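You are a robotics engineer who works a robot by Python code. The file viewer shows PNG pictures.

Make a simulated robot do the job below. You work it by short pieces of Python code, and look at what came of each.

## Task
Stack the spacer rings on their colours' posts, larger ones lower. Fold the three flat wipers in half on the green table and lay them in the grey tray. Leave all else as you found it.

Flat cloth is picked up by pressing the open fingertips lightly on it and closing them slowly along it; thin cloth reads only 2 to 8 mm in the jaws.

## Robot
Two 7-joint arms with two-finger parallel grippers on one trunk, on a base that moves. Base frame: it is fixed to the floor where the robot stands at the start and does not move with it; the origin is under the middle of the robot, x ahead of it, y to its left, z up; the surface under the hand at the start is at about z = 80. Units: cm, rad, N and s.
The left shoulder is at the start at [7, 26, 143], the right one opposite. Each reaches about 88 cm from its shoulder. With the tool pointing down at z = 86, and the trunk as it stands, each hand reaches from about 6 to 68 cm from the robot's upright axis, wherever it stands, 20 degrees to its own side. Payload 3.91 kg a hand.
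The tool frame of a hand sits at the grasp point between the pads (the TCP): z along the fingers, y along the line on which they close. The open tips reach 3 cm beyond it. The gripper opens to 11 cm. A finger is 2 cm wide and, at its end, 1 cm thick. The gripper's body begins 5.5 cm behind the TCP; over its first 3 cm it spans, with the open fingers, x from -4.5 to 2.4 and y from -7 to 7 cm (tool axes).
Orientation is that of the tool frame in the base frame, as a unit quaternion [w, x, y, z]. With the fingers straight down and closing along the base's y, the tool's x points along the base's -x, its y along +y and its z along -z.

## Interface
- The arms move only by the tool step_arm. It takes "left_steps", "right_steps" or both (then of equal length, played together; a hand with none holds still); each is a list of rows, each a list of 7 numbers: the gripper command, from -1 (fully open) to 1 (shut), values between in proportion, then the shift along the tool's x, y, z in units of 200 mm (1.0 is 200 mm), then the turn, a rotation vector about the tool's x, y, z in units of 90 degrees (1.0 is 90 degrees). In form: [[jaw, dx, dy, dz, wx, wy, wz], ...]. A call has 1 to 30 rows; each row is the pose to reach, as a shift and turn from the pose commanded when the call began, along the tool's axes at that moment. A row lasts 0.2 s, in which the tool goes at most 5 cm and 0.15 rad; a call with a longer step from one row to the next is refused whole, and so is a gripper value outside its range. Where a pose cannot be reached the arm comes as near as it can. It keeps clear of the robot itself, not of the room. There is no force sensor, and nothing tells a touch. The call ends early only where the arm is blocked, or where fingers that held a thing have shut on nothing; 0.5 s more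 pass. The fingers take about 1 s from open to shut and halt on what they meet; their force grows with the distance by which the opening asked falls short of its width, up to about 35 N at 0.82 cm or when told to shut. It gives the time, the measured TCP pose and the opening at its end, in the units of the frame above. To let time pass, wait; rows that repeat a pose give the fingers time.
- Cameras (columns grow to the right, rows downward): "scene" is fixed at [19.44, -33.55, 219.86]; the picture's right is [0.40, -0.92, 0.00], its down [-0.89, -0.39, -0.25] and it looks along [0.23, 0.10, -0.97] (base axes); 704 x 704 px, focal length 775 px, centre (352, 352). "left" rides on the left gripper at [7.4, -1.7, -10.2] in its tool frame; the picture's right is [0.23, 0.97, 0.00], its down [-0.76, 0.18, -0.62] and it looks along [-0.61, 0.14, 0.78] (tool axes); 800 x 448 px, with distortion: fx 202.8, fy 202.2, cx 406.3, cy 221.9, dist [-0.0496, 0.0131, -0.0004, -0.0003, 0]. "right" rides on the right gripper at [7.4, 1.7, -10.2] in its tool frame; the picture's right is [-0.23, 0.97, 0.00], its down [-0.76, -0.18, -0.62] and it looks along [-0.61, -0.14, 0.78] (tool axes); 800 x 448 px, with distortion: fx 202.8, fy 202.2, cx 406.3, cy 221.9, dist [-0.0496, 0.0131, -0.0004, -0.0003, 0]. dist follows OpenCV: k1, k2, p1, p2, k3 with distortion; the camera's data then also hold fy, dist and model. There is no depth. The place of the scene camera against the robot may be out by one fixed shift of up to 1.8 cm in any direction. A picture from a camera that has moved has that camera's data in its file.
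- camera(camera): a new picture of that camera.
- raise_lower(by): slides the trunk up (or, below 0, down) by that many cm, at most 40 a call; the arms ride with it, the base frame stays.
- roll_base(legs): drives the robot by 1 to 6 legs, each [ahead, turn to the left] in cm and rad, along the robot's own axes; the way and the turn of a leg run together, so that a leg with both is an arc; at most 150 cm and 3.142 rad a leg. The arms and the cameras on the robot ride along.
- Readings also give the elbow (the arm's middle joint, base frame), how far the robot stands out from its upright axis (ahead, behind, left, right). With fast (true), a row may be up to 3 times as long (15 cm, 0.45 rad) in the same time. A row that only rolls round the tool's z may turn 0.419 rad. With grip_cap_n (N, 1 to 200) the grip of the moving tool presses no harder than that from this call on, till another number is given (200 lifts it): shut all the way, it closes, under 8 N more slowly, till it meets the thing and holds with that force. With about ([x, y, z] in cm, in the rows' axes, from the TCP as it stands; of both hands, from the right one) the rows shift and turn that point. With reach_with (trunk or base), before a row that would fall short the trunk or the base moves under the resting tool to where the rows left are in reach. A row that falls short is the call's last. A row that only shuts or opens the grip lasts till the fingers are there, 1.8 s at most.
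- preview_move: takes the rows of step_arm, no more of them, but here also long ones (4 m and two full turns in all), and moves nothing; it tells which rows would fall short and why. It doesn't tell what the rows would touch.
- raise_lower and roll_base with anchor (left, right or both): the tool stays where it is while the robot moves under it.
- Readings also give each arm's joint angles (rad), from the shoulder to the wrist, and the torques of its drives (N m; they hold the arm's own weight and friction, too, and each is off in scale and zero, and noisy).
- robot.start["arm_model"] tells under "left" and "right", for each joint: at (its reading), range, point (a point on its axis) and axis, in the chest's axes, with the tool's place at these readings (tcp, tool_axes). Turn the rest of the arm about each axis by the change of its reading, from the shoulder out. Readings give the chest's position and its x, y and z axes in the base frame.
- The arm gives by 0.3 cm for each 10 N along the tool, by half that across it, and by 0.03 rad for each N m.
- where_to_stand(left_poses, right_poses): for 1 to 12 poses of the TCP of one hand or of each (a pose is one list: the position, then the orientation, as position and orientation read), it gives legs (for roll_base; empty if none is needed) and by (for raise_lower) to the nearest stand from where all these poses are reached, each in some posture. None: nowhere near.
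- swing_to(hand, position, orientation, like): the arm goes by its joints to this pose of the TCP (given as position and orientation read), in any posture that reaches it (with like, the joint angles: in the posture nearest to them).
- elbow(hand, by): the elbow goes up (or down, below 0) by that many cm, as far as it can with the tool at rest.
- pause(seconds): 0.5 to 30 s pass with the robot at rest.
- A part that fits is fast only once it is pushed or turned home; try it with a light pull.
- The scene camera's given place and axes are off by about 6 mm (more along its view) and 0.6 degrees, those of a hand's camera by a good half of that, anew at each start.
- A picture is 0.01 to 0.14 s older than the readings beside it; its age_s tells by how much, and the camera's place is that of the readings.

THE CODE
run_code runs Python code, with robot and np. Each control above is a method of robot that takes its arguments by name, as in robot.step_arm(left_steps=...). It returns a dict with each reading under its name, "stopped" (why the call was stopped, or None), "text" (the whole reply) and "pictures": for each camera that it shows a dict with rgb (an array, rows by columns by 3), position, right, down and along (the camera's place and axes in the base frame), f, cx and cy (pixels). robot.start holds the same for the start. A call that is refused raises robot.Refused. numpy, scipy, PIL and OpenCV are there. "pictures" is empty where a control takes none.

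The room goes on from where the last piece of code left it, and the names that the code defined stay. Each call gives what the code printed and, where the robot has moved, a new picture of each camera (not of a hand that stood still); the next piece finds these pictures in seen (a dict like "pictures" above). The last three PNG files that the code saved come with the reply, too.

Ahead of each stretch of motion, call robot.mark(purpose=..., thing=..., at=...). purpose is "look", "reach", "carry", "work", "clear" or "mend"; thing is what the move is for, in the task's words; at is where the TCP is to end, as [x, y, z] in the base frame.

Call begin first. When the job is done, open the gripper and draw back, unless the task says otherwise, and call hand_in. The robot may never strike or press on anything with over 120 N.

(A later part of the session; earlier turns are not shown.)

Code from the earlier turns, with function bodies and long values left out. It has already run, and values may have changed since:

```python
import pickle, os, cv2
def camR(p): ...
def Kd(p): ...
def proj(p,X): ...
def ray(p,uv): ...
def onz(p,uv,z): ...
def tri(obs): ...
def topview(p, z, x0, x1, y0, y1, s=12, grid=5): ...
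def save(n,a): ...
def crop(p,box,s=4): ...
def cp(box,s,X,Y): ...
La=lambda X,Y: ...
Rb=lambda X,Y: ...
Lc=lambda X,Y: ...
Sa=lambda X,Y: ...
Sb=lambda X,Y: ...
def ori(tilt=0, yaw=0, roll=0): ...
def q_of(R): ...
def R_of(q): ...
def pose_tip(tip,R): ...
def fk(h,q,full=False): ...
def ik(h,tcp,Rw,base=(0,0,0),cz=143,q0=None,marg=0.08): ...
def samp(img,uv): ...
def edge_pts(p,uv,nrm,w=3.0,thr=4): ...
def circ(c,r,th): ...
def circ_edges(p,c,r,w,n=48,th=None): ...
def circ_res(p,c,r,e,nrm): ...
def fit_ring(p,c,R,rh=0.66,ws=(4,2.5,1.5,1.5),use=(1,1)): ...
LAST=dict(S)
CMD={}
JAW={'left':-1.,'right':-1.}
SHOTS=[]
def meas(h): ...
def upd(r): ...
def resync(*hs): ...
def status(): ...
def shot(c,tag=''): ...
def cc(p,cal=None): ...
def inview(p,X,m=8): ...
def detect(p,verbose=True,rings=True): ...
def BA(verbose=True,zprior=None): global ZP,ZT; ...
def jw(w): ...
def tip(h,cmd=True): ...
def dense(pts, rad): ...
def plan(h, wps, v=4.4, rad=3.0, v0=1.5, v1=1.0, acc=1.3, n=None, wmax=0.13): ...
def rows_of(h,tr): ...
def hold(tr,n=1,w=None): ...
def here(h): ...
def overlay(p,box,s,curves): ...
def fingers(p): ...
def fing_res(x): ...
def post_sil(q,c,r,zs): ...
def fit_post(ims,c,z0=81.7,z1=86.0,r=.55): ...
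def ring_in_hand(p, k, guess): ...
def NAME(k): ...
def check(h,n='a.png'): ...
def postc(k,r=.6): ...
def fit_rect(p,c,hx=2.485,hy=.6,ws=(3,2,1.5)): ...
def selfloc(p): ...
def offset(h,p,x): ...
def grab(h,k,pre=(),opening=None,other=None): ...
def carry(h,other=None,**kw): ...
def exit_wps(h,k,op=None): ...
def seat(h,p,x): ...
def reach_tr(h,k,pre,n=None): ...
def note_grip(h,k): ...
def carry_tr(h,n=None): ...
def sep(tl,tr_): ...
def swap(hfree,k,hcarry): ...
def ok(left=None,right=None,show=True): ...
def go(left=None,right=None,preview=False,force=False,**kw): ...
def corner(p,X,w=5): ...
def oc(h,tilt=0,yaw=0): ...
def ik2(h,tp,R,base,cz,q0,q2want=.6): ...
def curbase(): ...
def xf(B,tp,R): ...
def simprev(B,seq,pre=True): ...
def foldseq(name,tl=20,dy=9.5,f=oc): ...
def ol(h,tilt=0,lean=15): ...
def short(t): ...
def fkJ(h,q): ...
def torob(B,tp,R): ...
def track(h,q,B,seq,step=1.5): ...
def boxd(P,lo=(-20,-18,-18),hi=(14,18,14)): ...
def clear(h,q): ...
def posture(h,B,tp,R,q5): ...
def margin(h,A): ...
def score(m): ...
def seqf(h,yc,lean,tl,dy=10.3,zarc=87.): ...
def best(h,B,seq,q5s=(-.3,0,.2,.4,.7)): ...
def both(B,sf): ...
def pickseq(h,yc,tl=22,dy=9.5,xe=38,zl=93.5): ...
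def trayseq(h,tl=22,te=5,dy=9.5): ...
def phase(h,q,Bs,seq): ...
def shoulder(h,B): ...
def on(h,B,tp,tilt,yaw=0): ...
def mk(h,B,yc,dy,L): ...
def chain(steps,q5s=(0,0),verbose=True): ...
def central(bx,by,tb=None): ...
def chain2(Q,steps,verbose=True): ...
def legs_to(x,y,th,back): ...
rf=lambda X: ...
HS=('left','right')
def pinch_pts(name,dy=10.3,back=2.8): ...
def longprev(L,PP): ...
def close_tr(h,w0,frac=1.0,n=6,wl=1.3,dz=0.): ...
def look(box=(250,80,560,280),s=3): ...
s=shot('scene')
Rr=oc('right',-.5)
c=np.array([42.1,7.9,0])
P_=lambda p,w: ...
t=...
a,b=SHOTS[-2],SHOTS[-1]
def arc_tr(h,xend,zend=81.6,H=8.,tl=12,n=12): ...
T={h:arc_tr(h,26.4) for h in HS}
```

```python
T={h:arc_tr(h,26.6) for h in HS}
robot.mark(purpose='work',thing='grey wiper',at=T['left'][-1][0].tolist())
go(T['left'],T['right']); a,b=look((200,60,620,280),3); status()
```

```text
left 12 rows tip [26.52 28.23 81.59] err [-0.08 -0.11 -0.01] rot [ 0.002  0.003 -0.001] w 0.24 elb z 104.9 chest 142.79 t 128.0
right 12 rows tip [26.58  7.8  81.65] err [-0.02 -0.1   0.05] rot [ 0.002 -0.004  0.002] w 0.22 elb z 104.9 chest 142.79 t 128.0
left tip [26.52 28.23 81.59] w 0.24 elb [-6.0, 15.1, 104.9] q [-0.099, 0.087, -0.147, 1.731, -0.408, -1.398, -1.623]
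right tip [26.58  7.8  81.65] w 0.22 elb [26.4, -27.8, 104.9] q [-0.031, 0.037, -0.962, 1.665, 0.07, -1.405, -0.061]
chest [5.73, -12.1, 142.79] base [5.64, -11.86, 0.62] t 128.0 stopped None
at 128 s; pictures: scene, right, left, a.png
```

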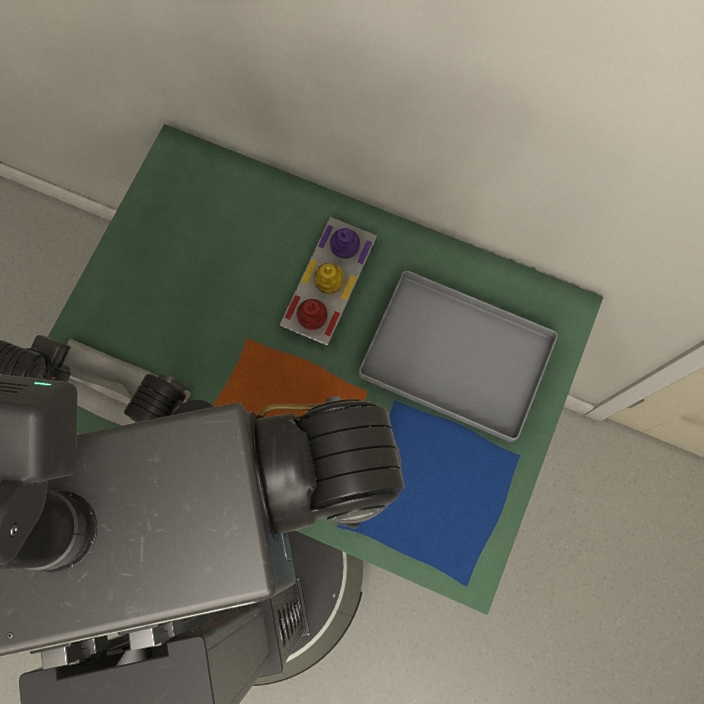

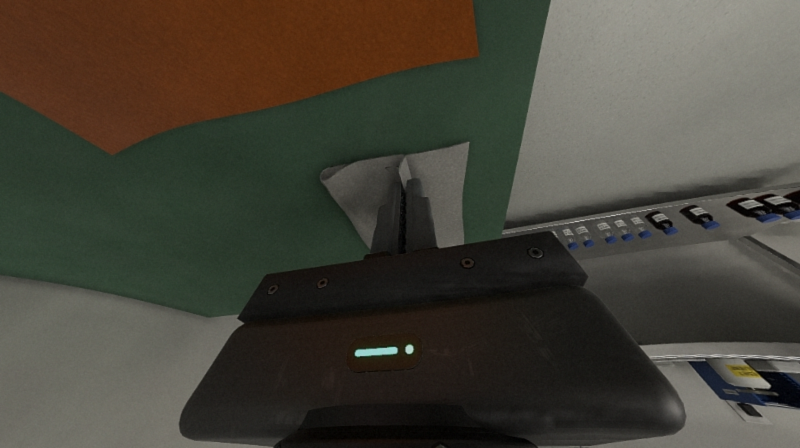

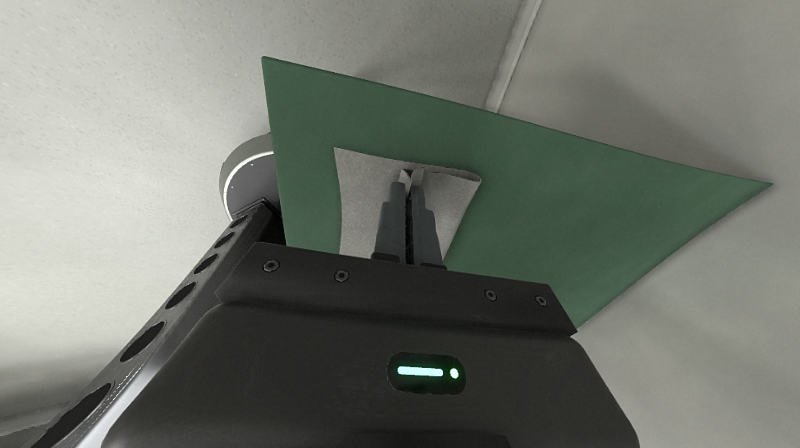

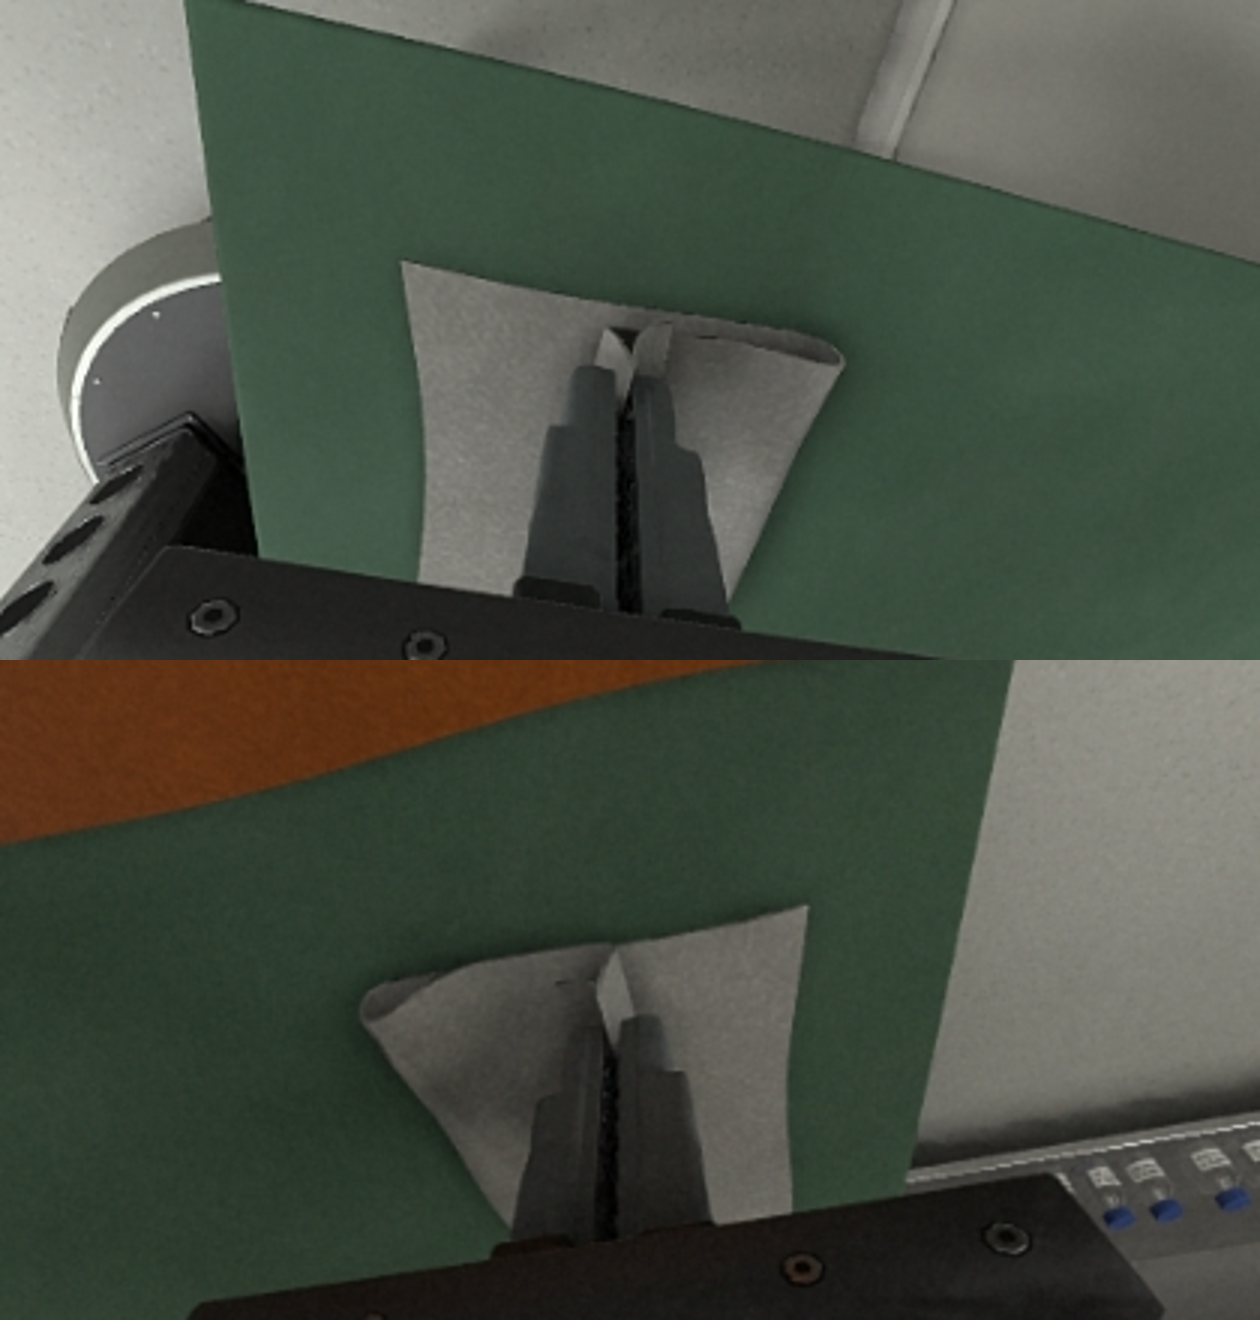

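```python
s=shot('scene')
def tv2(a,b,y0,y1,x0=17,x1=42,z=80.3,s=30):
    ym=(y0+y1)/2
    return np.hstack([topview(cc(a),z,x0,x1,ym,y1,s=s,grid=2),topview(cc(b),z,x0,x1,y0,ym,s=s,grid=2)])
save('a.png',tv2(a,b,0,36)); save('b.png',topview(cc(s),80.3,17,42,0,36,s=30,grid=2))
```

```text
at 128 s; pictures: a.png, b.png
```

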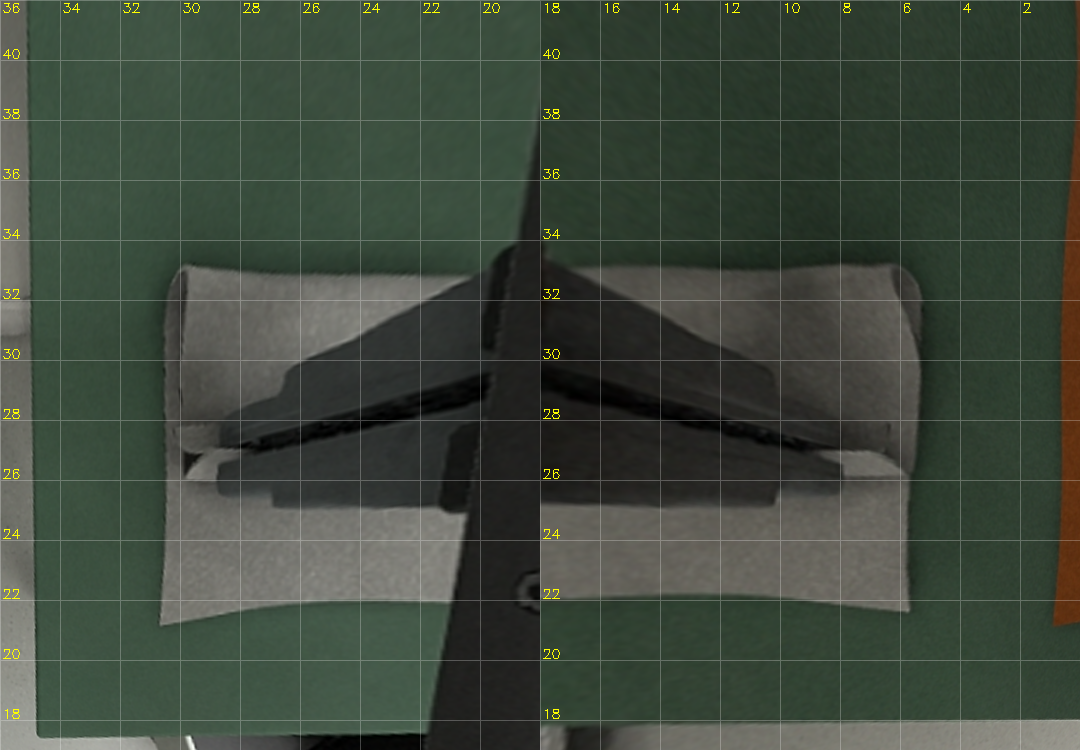

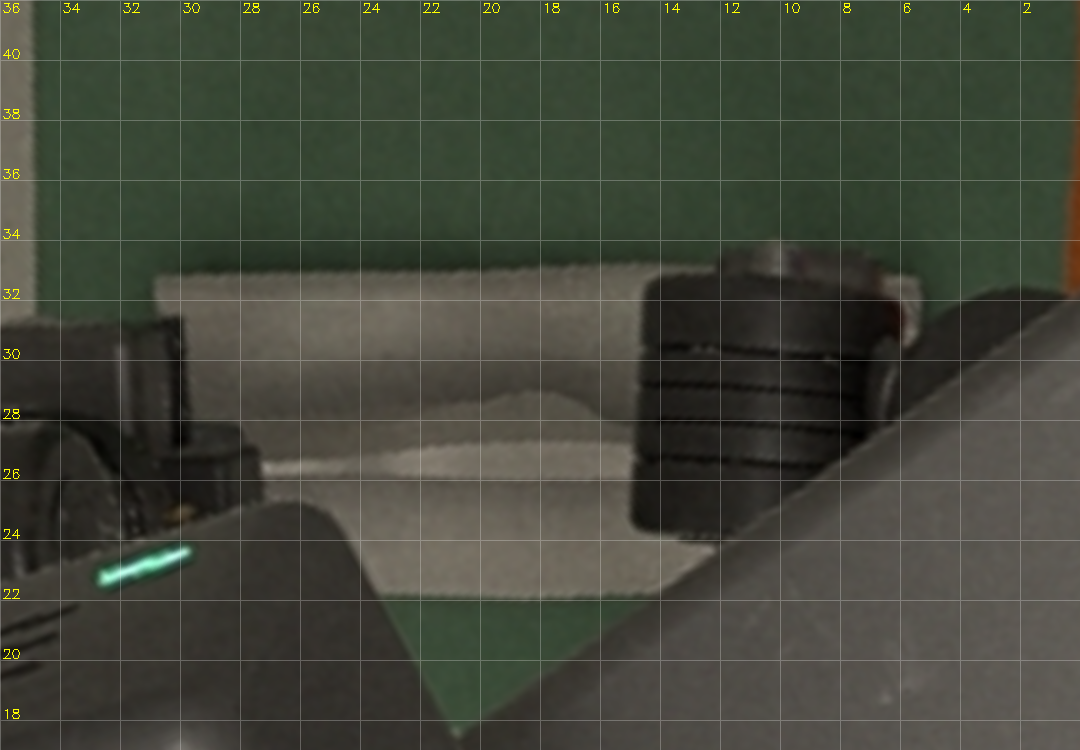

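```python
def release_tr(h,w=4.6,up=4.5,dx=0.):
    a=tip(h); R=CMD[h][1]; P_=lambda d,w:(a+d-3*R[:,2],R,jw(w))
    return [P_(np.zeros(3),w)]+[P_(np.array([dx*s,0,up*s]),w) for s in(.25,.65,1)]
robot.mark(purpose='clear',thing='grey wiper',at=(CMD['left'][0]+[0,0,4.5]).tolist())
go(release_tr('left'),release_tr('right')); a,b=look((200,60,620,280),3); s=shot('scene')
save('b.png',np.vstack([tv2(a,b,0,36,s=24),topview(cc(s),80.3,17,42,0,36,s=24,grid=2)]))
```

```text
left 4 rows tip [26.55 28.27 86.1 ] err [-0.05 -0.07  0.  ] rot [ 0.001  0.002 -0.001] w 4.63 elb z 104.9 chest 142.79 t 130.0
right 4 rows tip [26.57  7.83 86.15] err [-0.03 -0.07  0.05] rot [ 0.    -0.003  0.003] w 4.58 elb z 104.9 chest 142.79 t 130.0
at 130 s; pictures: scene, right, left, a.png, b.png
```

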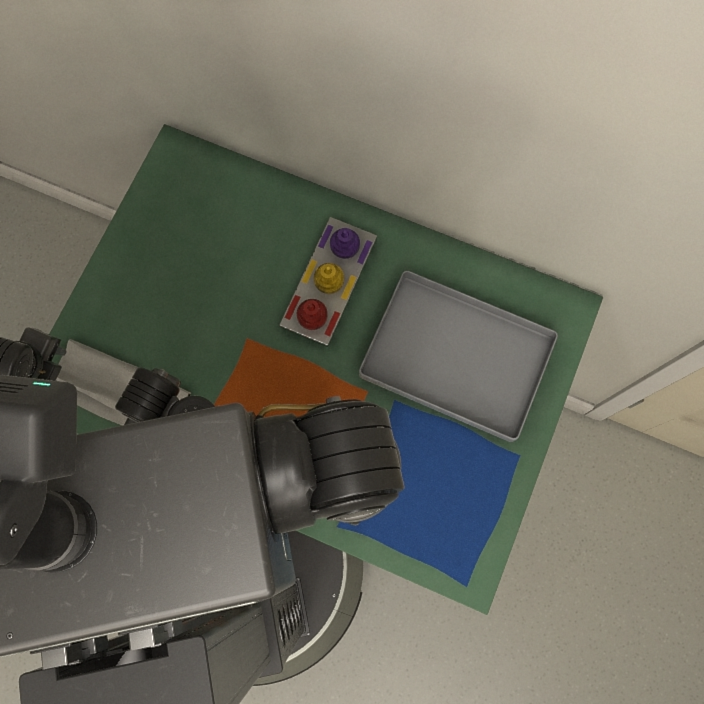

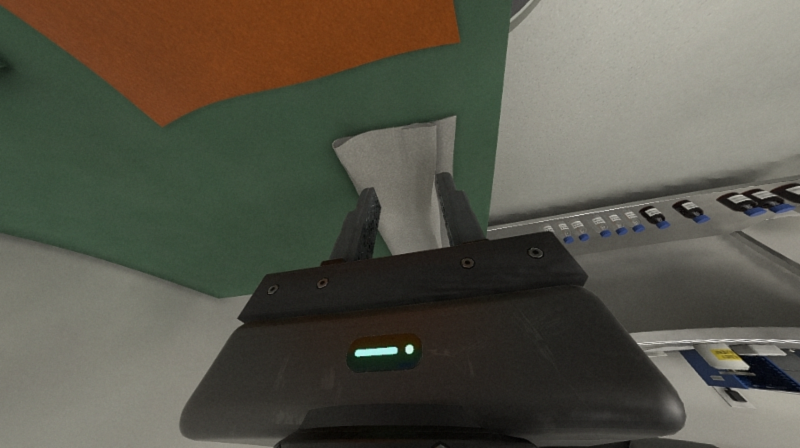

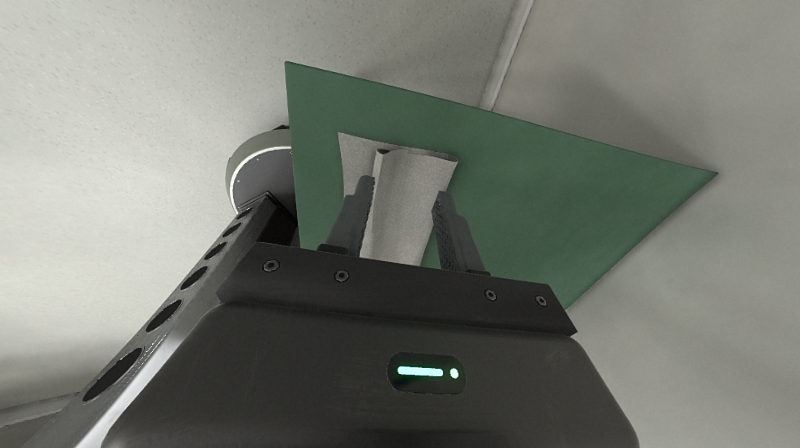

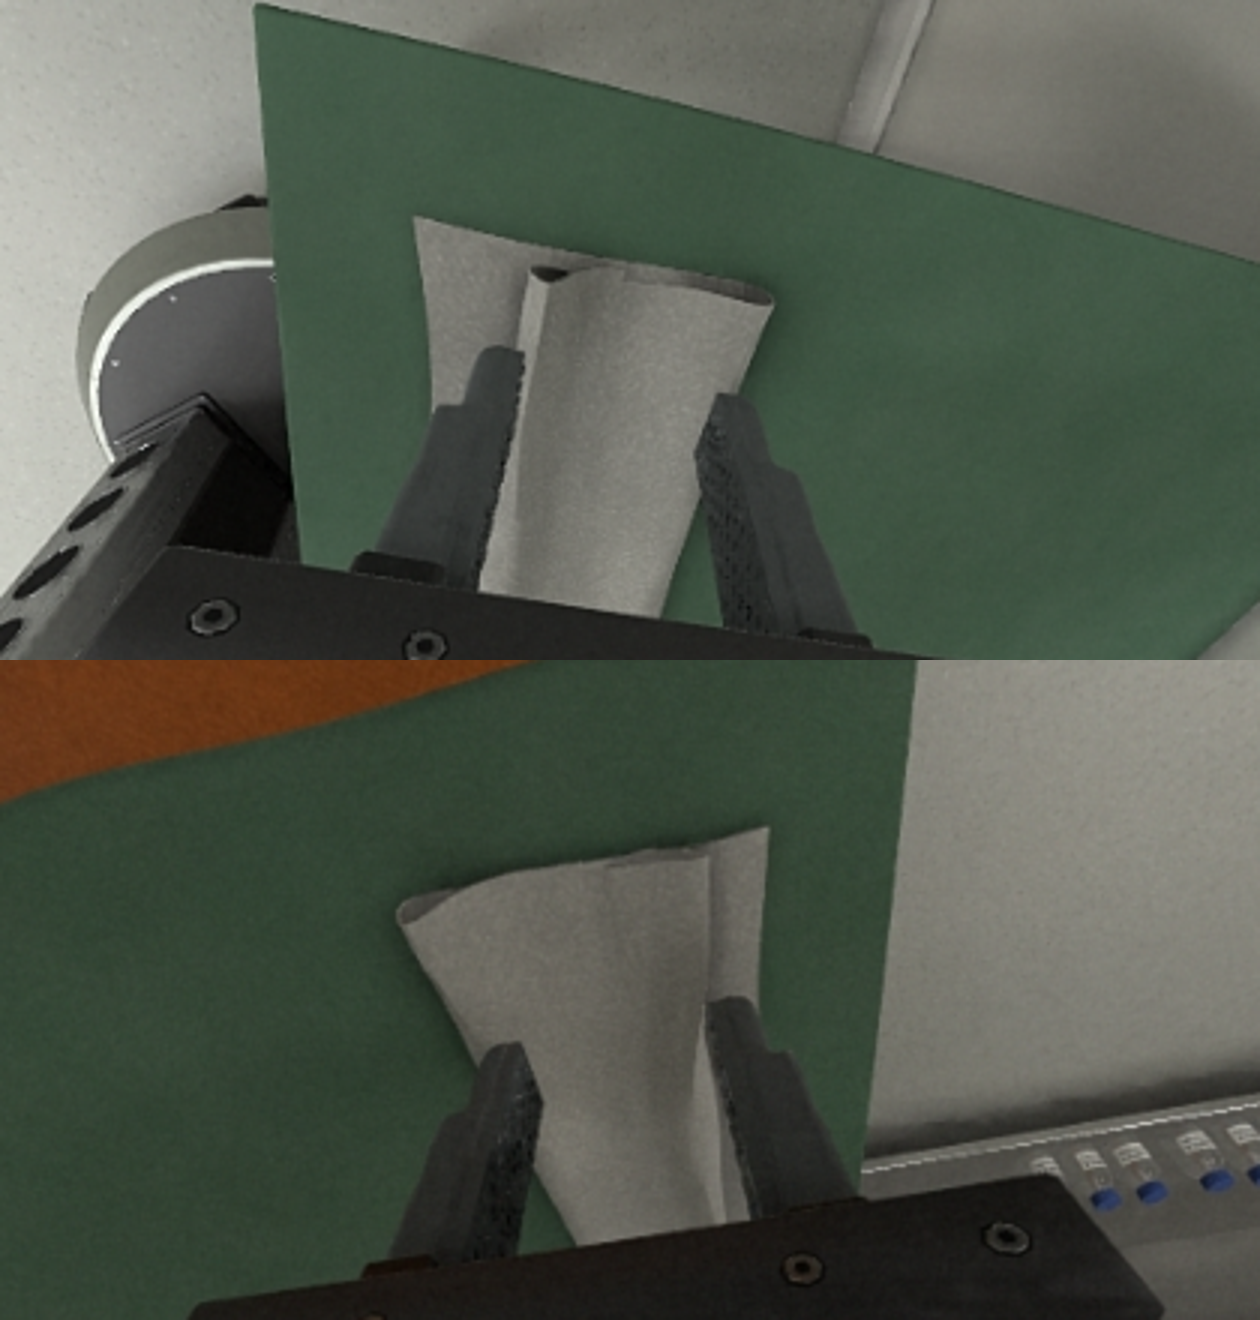

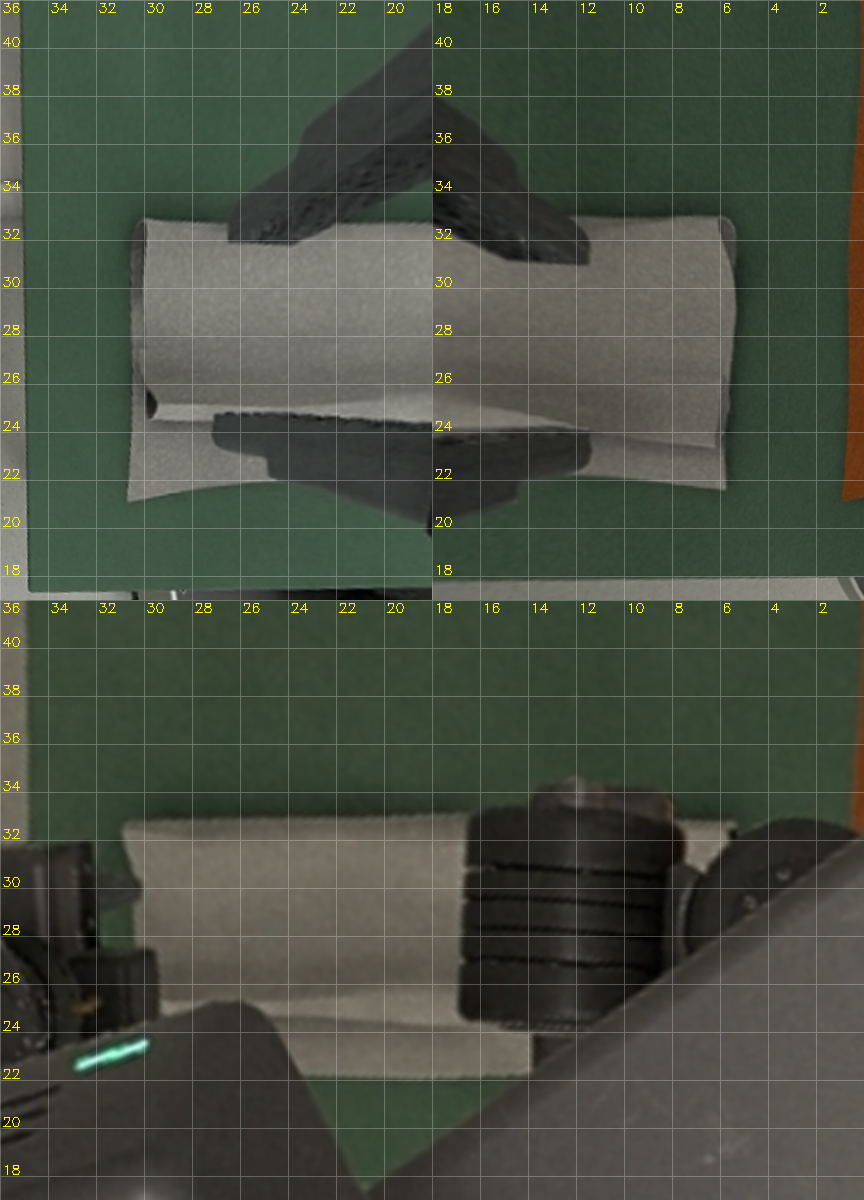

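```python
def enh(im,lo=None,hi=None):
    g=im.astype(np.float32).mean(2); g=cv2.GaussianBlur(g,(0,0),2.5); d=g-cv2.GaussianBlur(g,(0,0),25)
    return np.dstack([np.clip(128+d*9,0,255).astype(np.uint8)]*3)
def avgshot(c,n=4):
    ps_=[shot(c) for i in range(n)]; p=dict(ps_[-1]); p['rgb']=np.mean([q['rgb'].astype(np.float32) for q in ps_],0).round().astype(np.uint8); return p
a,b,s=avgshot('left'),avgshot('right'),avgshot('scene')
save('a.png',np.vstack([enh(topview(cc(p_),80.6,19,35,2,34,s=30,grid=0)) for p_ in(a,b,s)]))
```

```text
at 130 s; pictures: a.png
```

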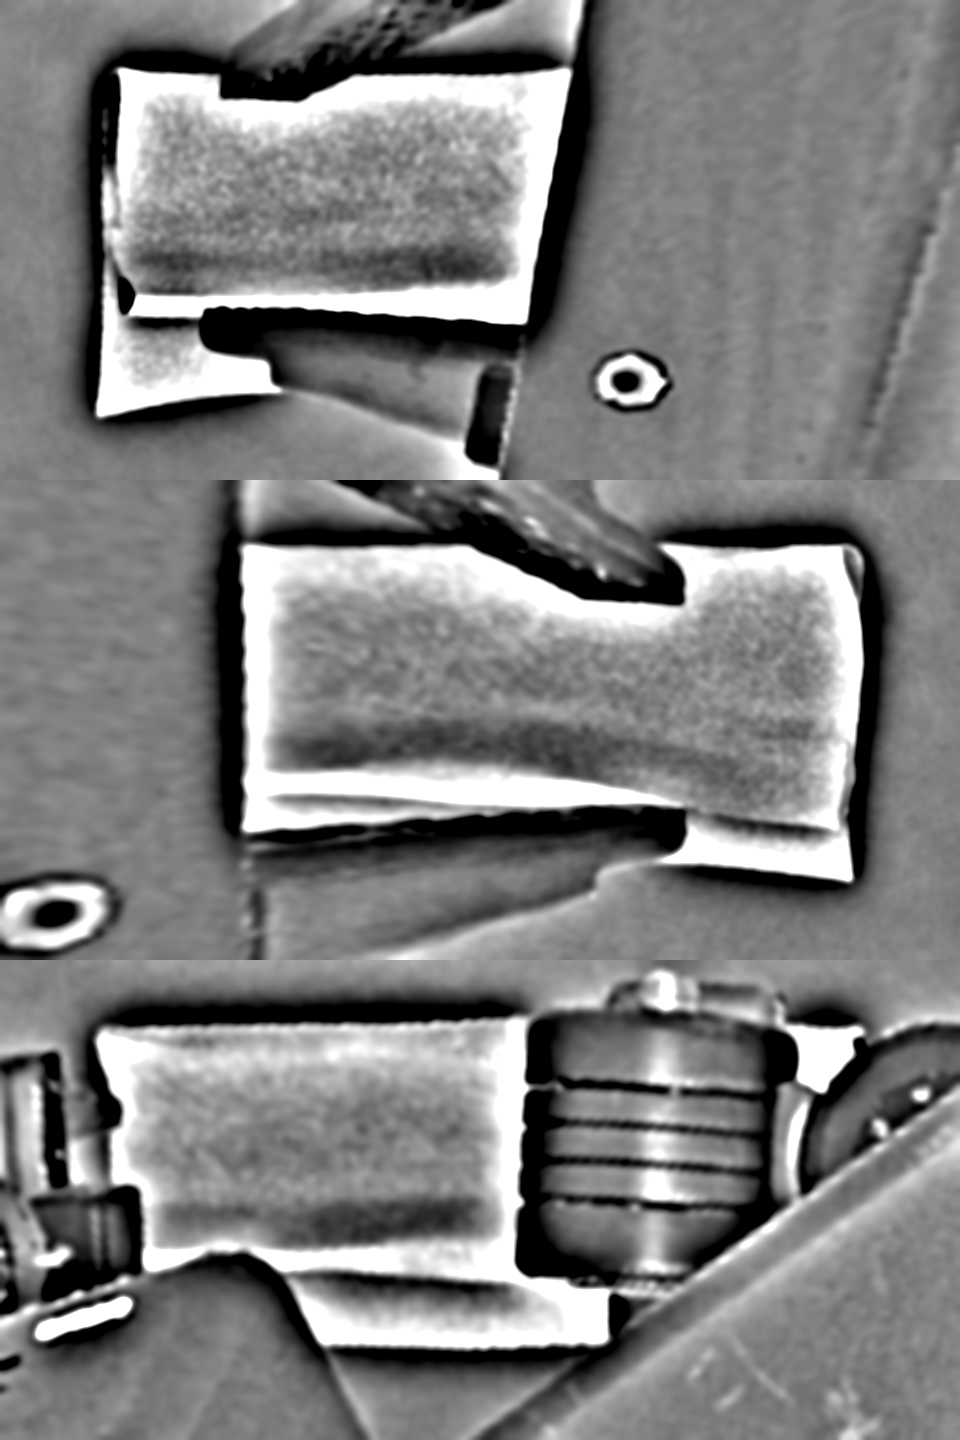

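```python
g=lambda im:np.clip((im.astype(float)-40)*2.0,0,255).astype(np.uint8)
save('a.png',np.vstack([g(crop(a,(330,122,470,182),10)),g(crop(b,(325,105,465,165),10))]))
```

```text
at 130 s; pictures: a.png
```

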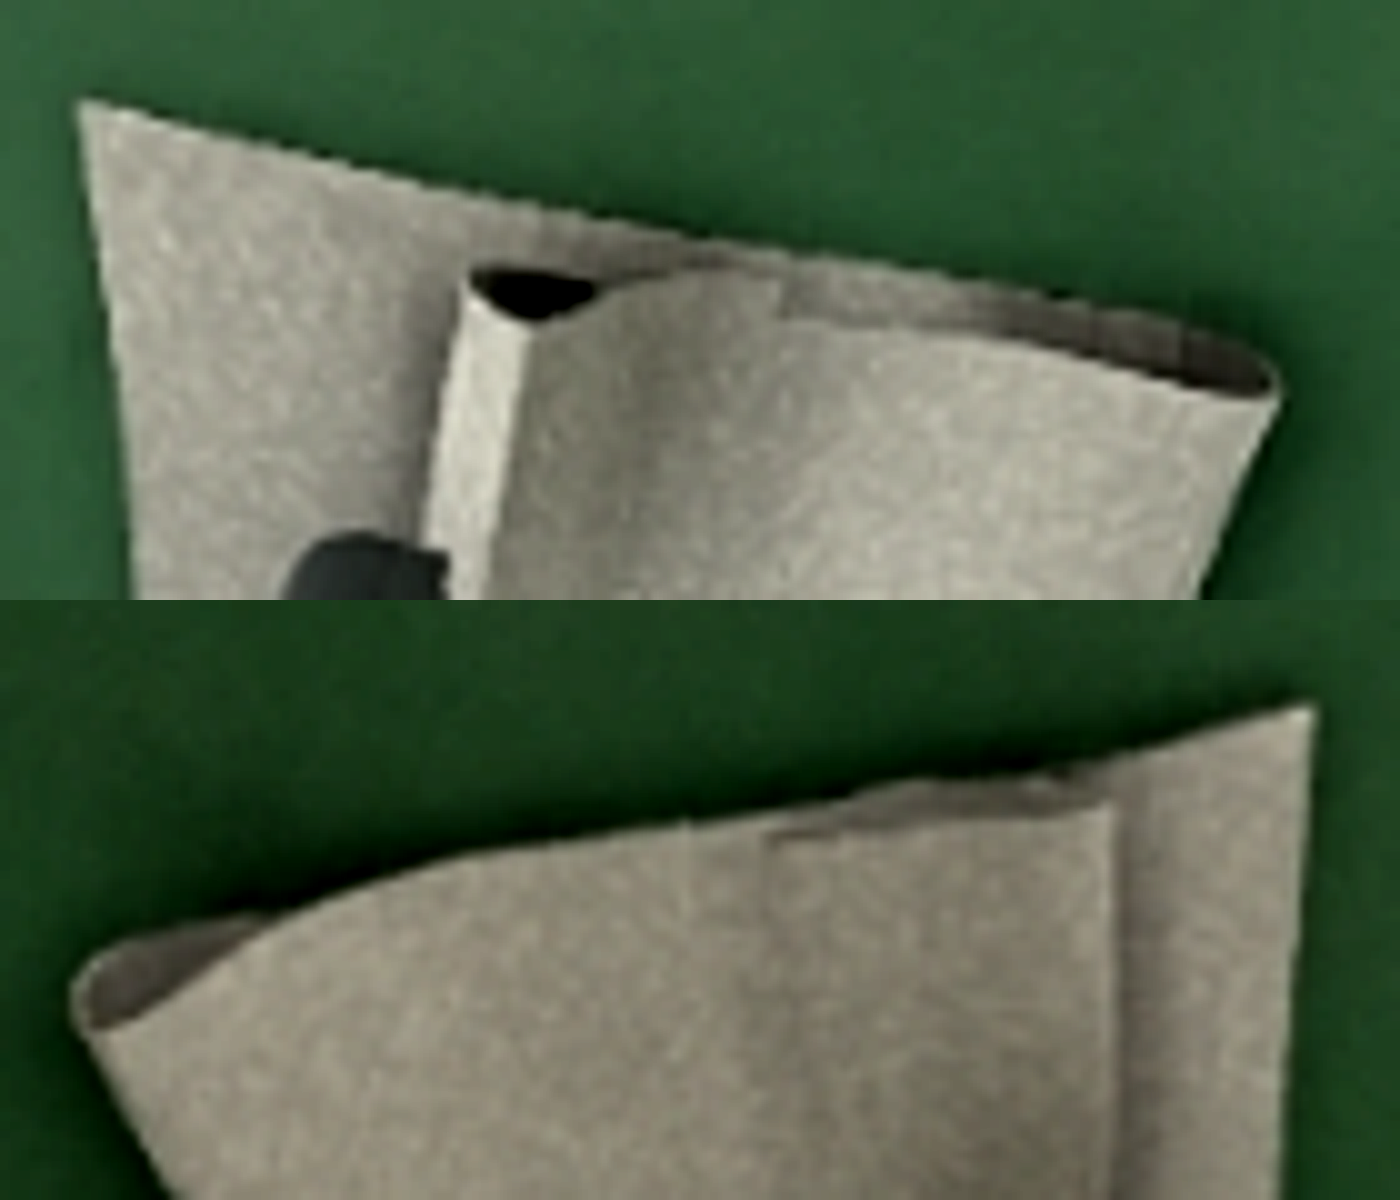

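```python
SP={'left':np.array([29.9,26.4]),'right':np.array([29.4,10.0])}
T={h:plan(h,[(np.r_[SP[h],83],oc(h,-1),.6),(np.r_[SP[h],80.3],oc(h,-1),.6)],v1=.35,rad=1.5,n=7) for h in HS}
robot.mark(purpose='work',thing='grey wiper',at=[*SP['left'],83.3])
go(hold(T['left'],1),hold(T['right'],1))
def spread_tr(h,w0,w1,n,dz=0):
    a=tip(h); R=CMD[h][1]
    return [(a+R[:,1]*np.sign(R[0,1])*(-(w-w0)/2)+[0,0,dz]-3*R[:,2],R,jw(w)) for w in np.linspace(w0,w1,n+1)[1:]]
a,b=look((300,100,540,240),4)
```

```text
left 8 rows tip [29.95 26.3  80.3 ] err [ 0.05 -0.1   0.  ] rot [-0.001  0.001 -0.003] w 0.57 elb z 105.3 chest 142.79 t 132.6
right 8 rows tip [29.39  9.88 80.29] err [-0.01 -0.12 -0.01] rot [ 0.003 -0.003  0.003] w 0.66 elb z 105.7 chest 142.79 t 132.6
at 133 s; pictures: scene, right, left, a.png
```

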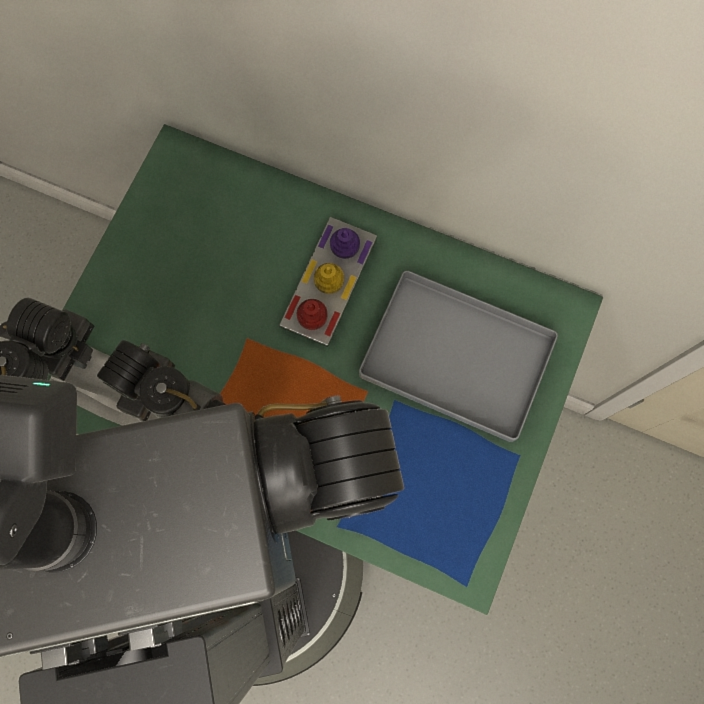

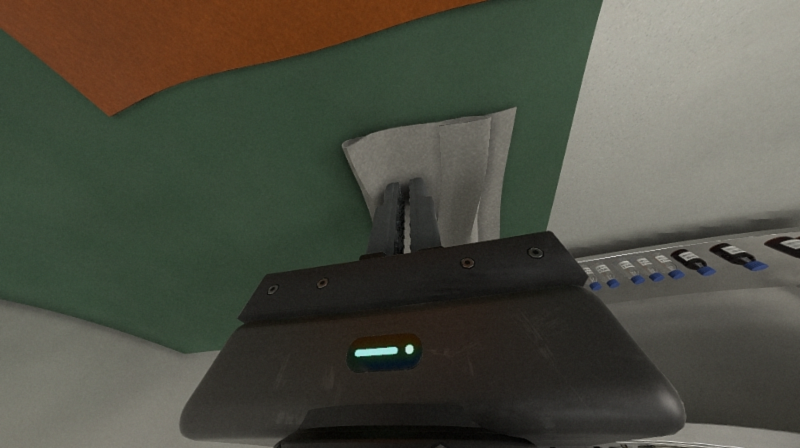

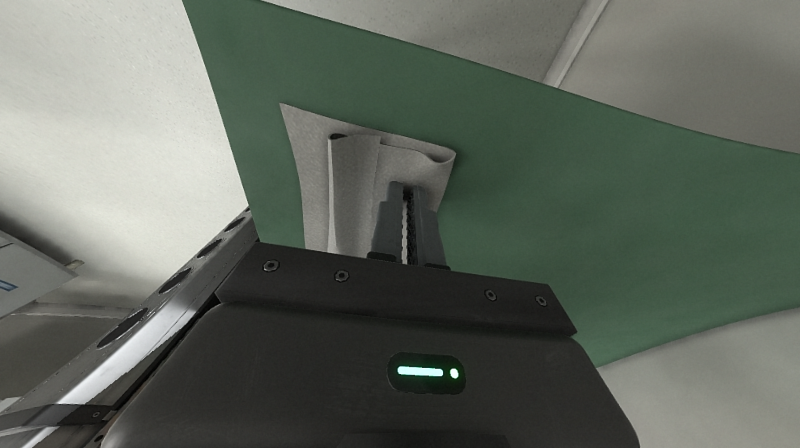

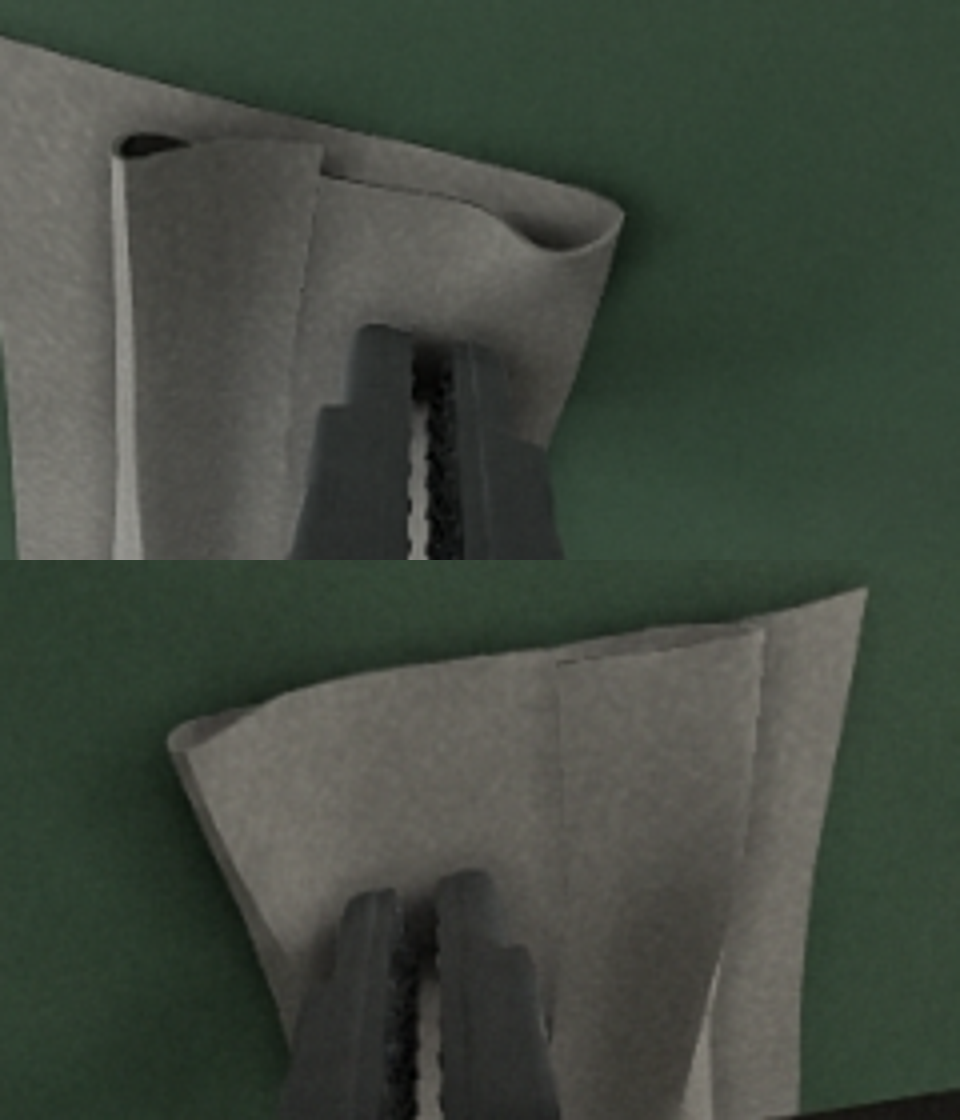

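```python
go(*[[(CMD[h][0]+[0,0,-.2],CMD[h][1],JAW[h])] for h in HS])
go(*[spread_tr(h,.6,5.4,6) for h in HS])
a,b=look((300,90,560,240),4)
```

```text
left 1 rows tip [29.95 26.3  80.25] err [ 0.05 -0.1   0.15] rot [-0.    -0.    -0.003] w 0.57 elb z 105.3 chest 142.8 t 133.6
right 1 rows tip [29.38  9.88 80.16] err [-0.02 -0.12  0.06] rot [0.001 0.001 0.003] w 0.0 elb z 105.7 chest 142.8 t 133.6
left 6 rows tip [27.76 26.31 80.3 ] err [ 0.26 -0.09  0.16] rot [ 0.003 -0.003 -0.003] w 5.4 elb z 105.0 chest 142.79 t 135.2
right 6 rows tip [27.12  9.87 80.21] err [ 0.12 -0.13  0.07] rot [ 0.    -0.     0.003] w 5.43 elb z 105.7 chest 142.79 t 135.2
at 135 s; pictures: scene, right, left, a.png
```

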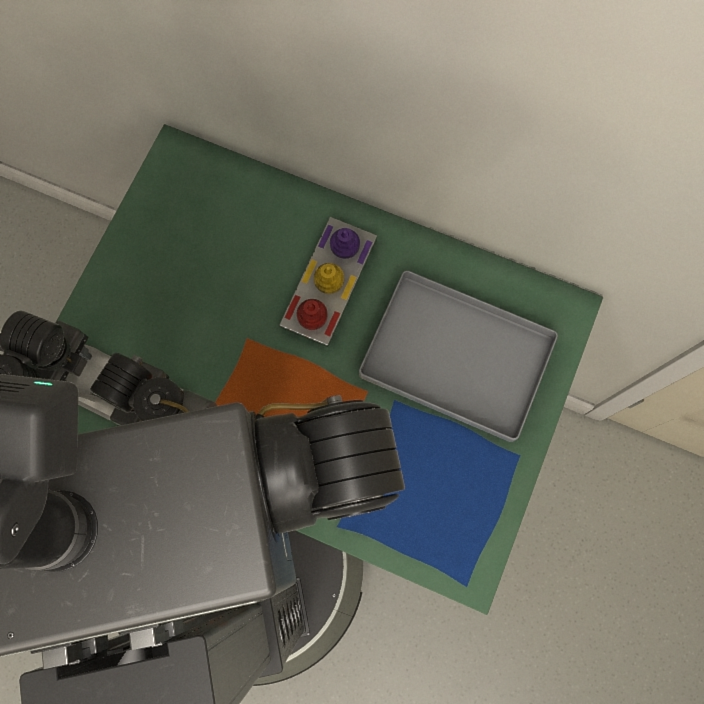

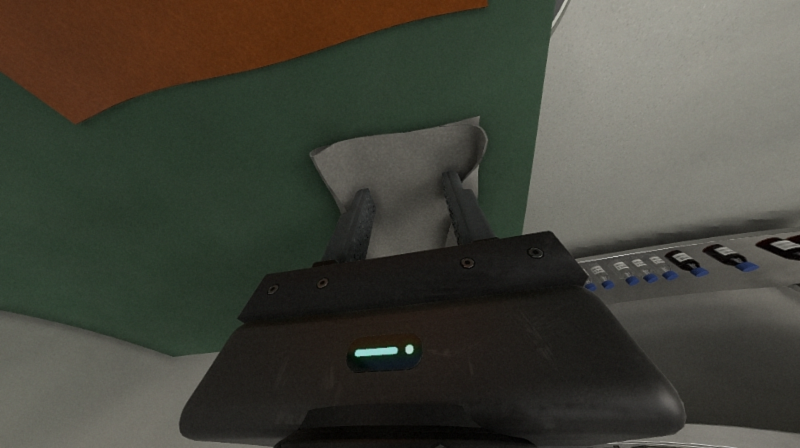

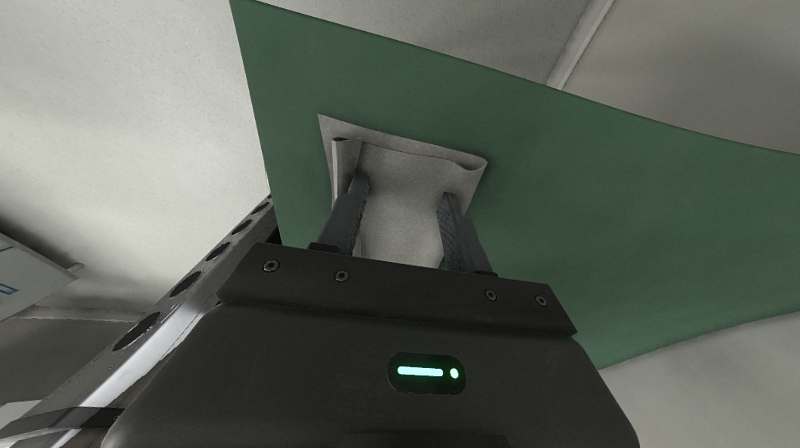

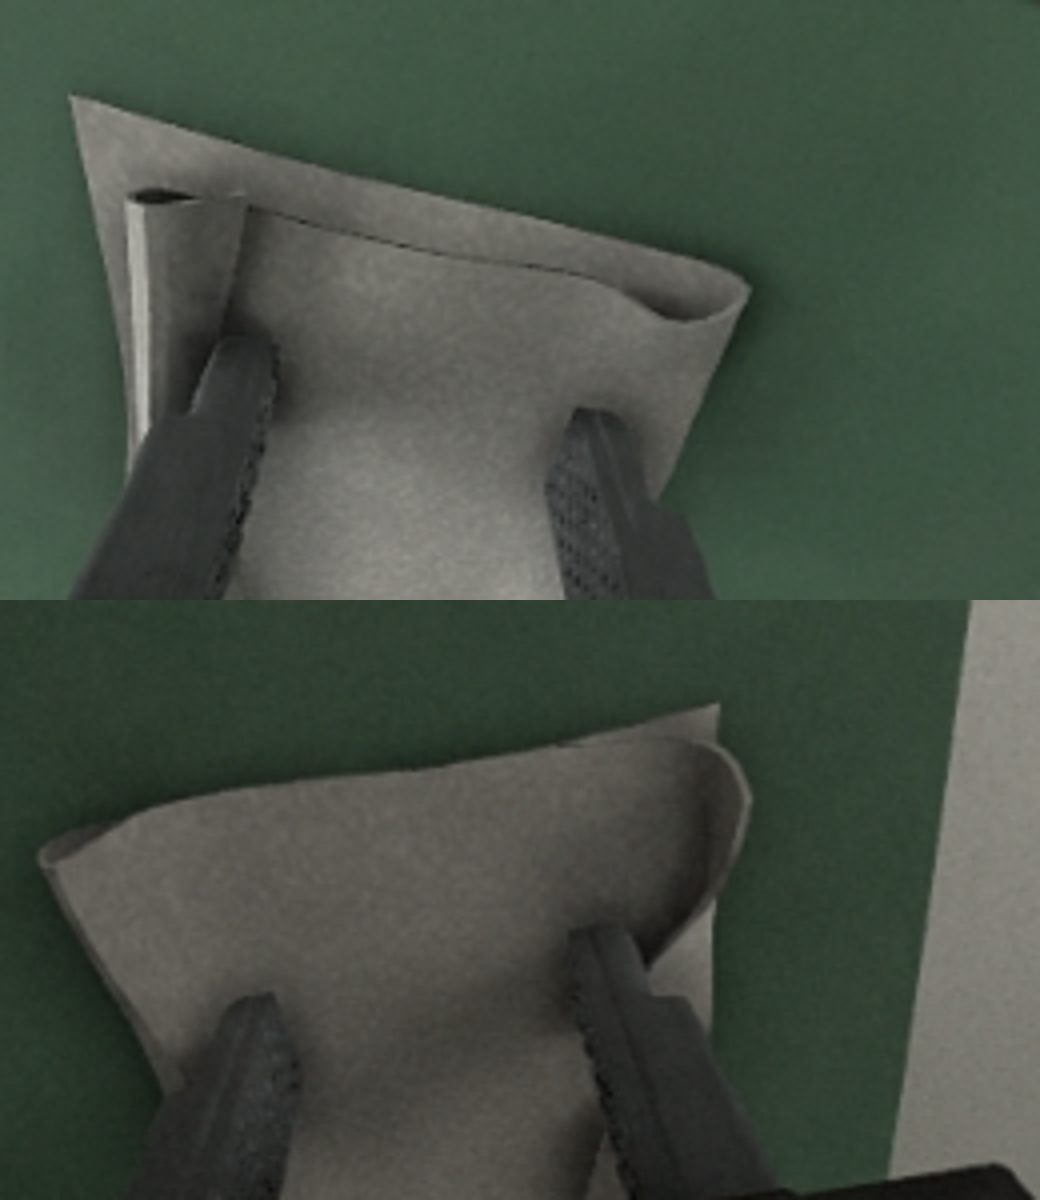

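```python
T={}
for h in HS:
    t=spread_tr(h,5.4,8.0,3); p_,R_,j_=t[-1]
    T[h]=t+[(p_+[0,0,.5],R_,j_)]+[(p_+[0,0,z],on(h,curbase(),p_,tl),j_) for z,tl in((2.,0),(4.5,3),(6,6))]
robot.mark(purpose='work',thing='grey wiper',at=T['left'][-1][0].tolist())
go(T['left'],T['right']); a,b=look((280,90,540,240),4); s=shot('scene')
save('b.png',np.vstack([tv2(a,b,0,36,s=24),topview(cc(s),80.3,17,42,0,36,s=24,grid=2)]))
```

```text
left 7 rows tip [26.57 26.43 86.17] err [ 0.03 -0.1  -0.01] rot [-0.    -0.003  0.001] w 7.99 elb z 104.9 chest 142.79 t 137.1
right 7 rows tip [25.72 10.18 86.23] err [-0.03 -0.13  0.04] rot [-0.004  0.002  0.006] w 7.97 elb z 105.3 chest 142.79 t 137.1
at 137 s; pictures: scene, right, left, a.png, b.png
```

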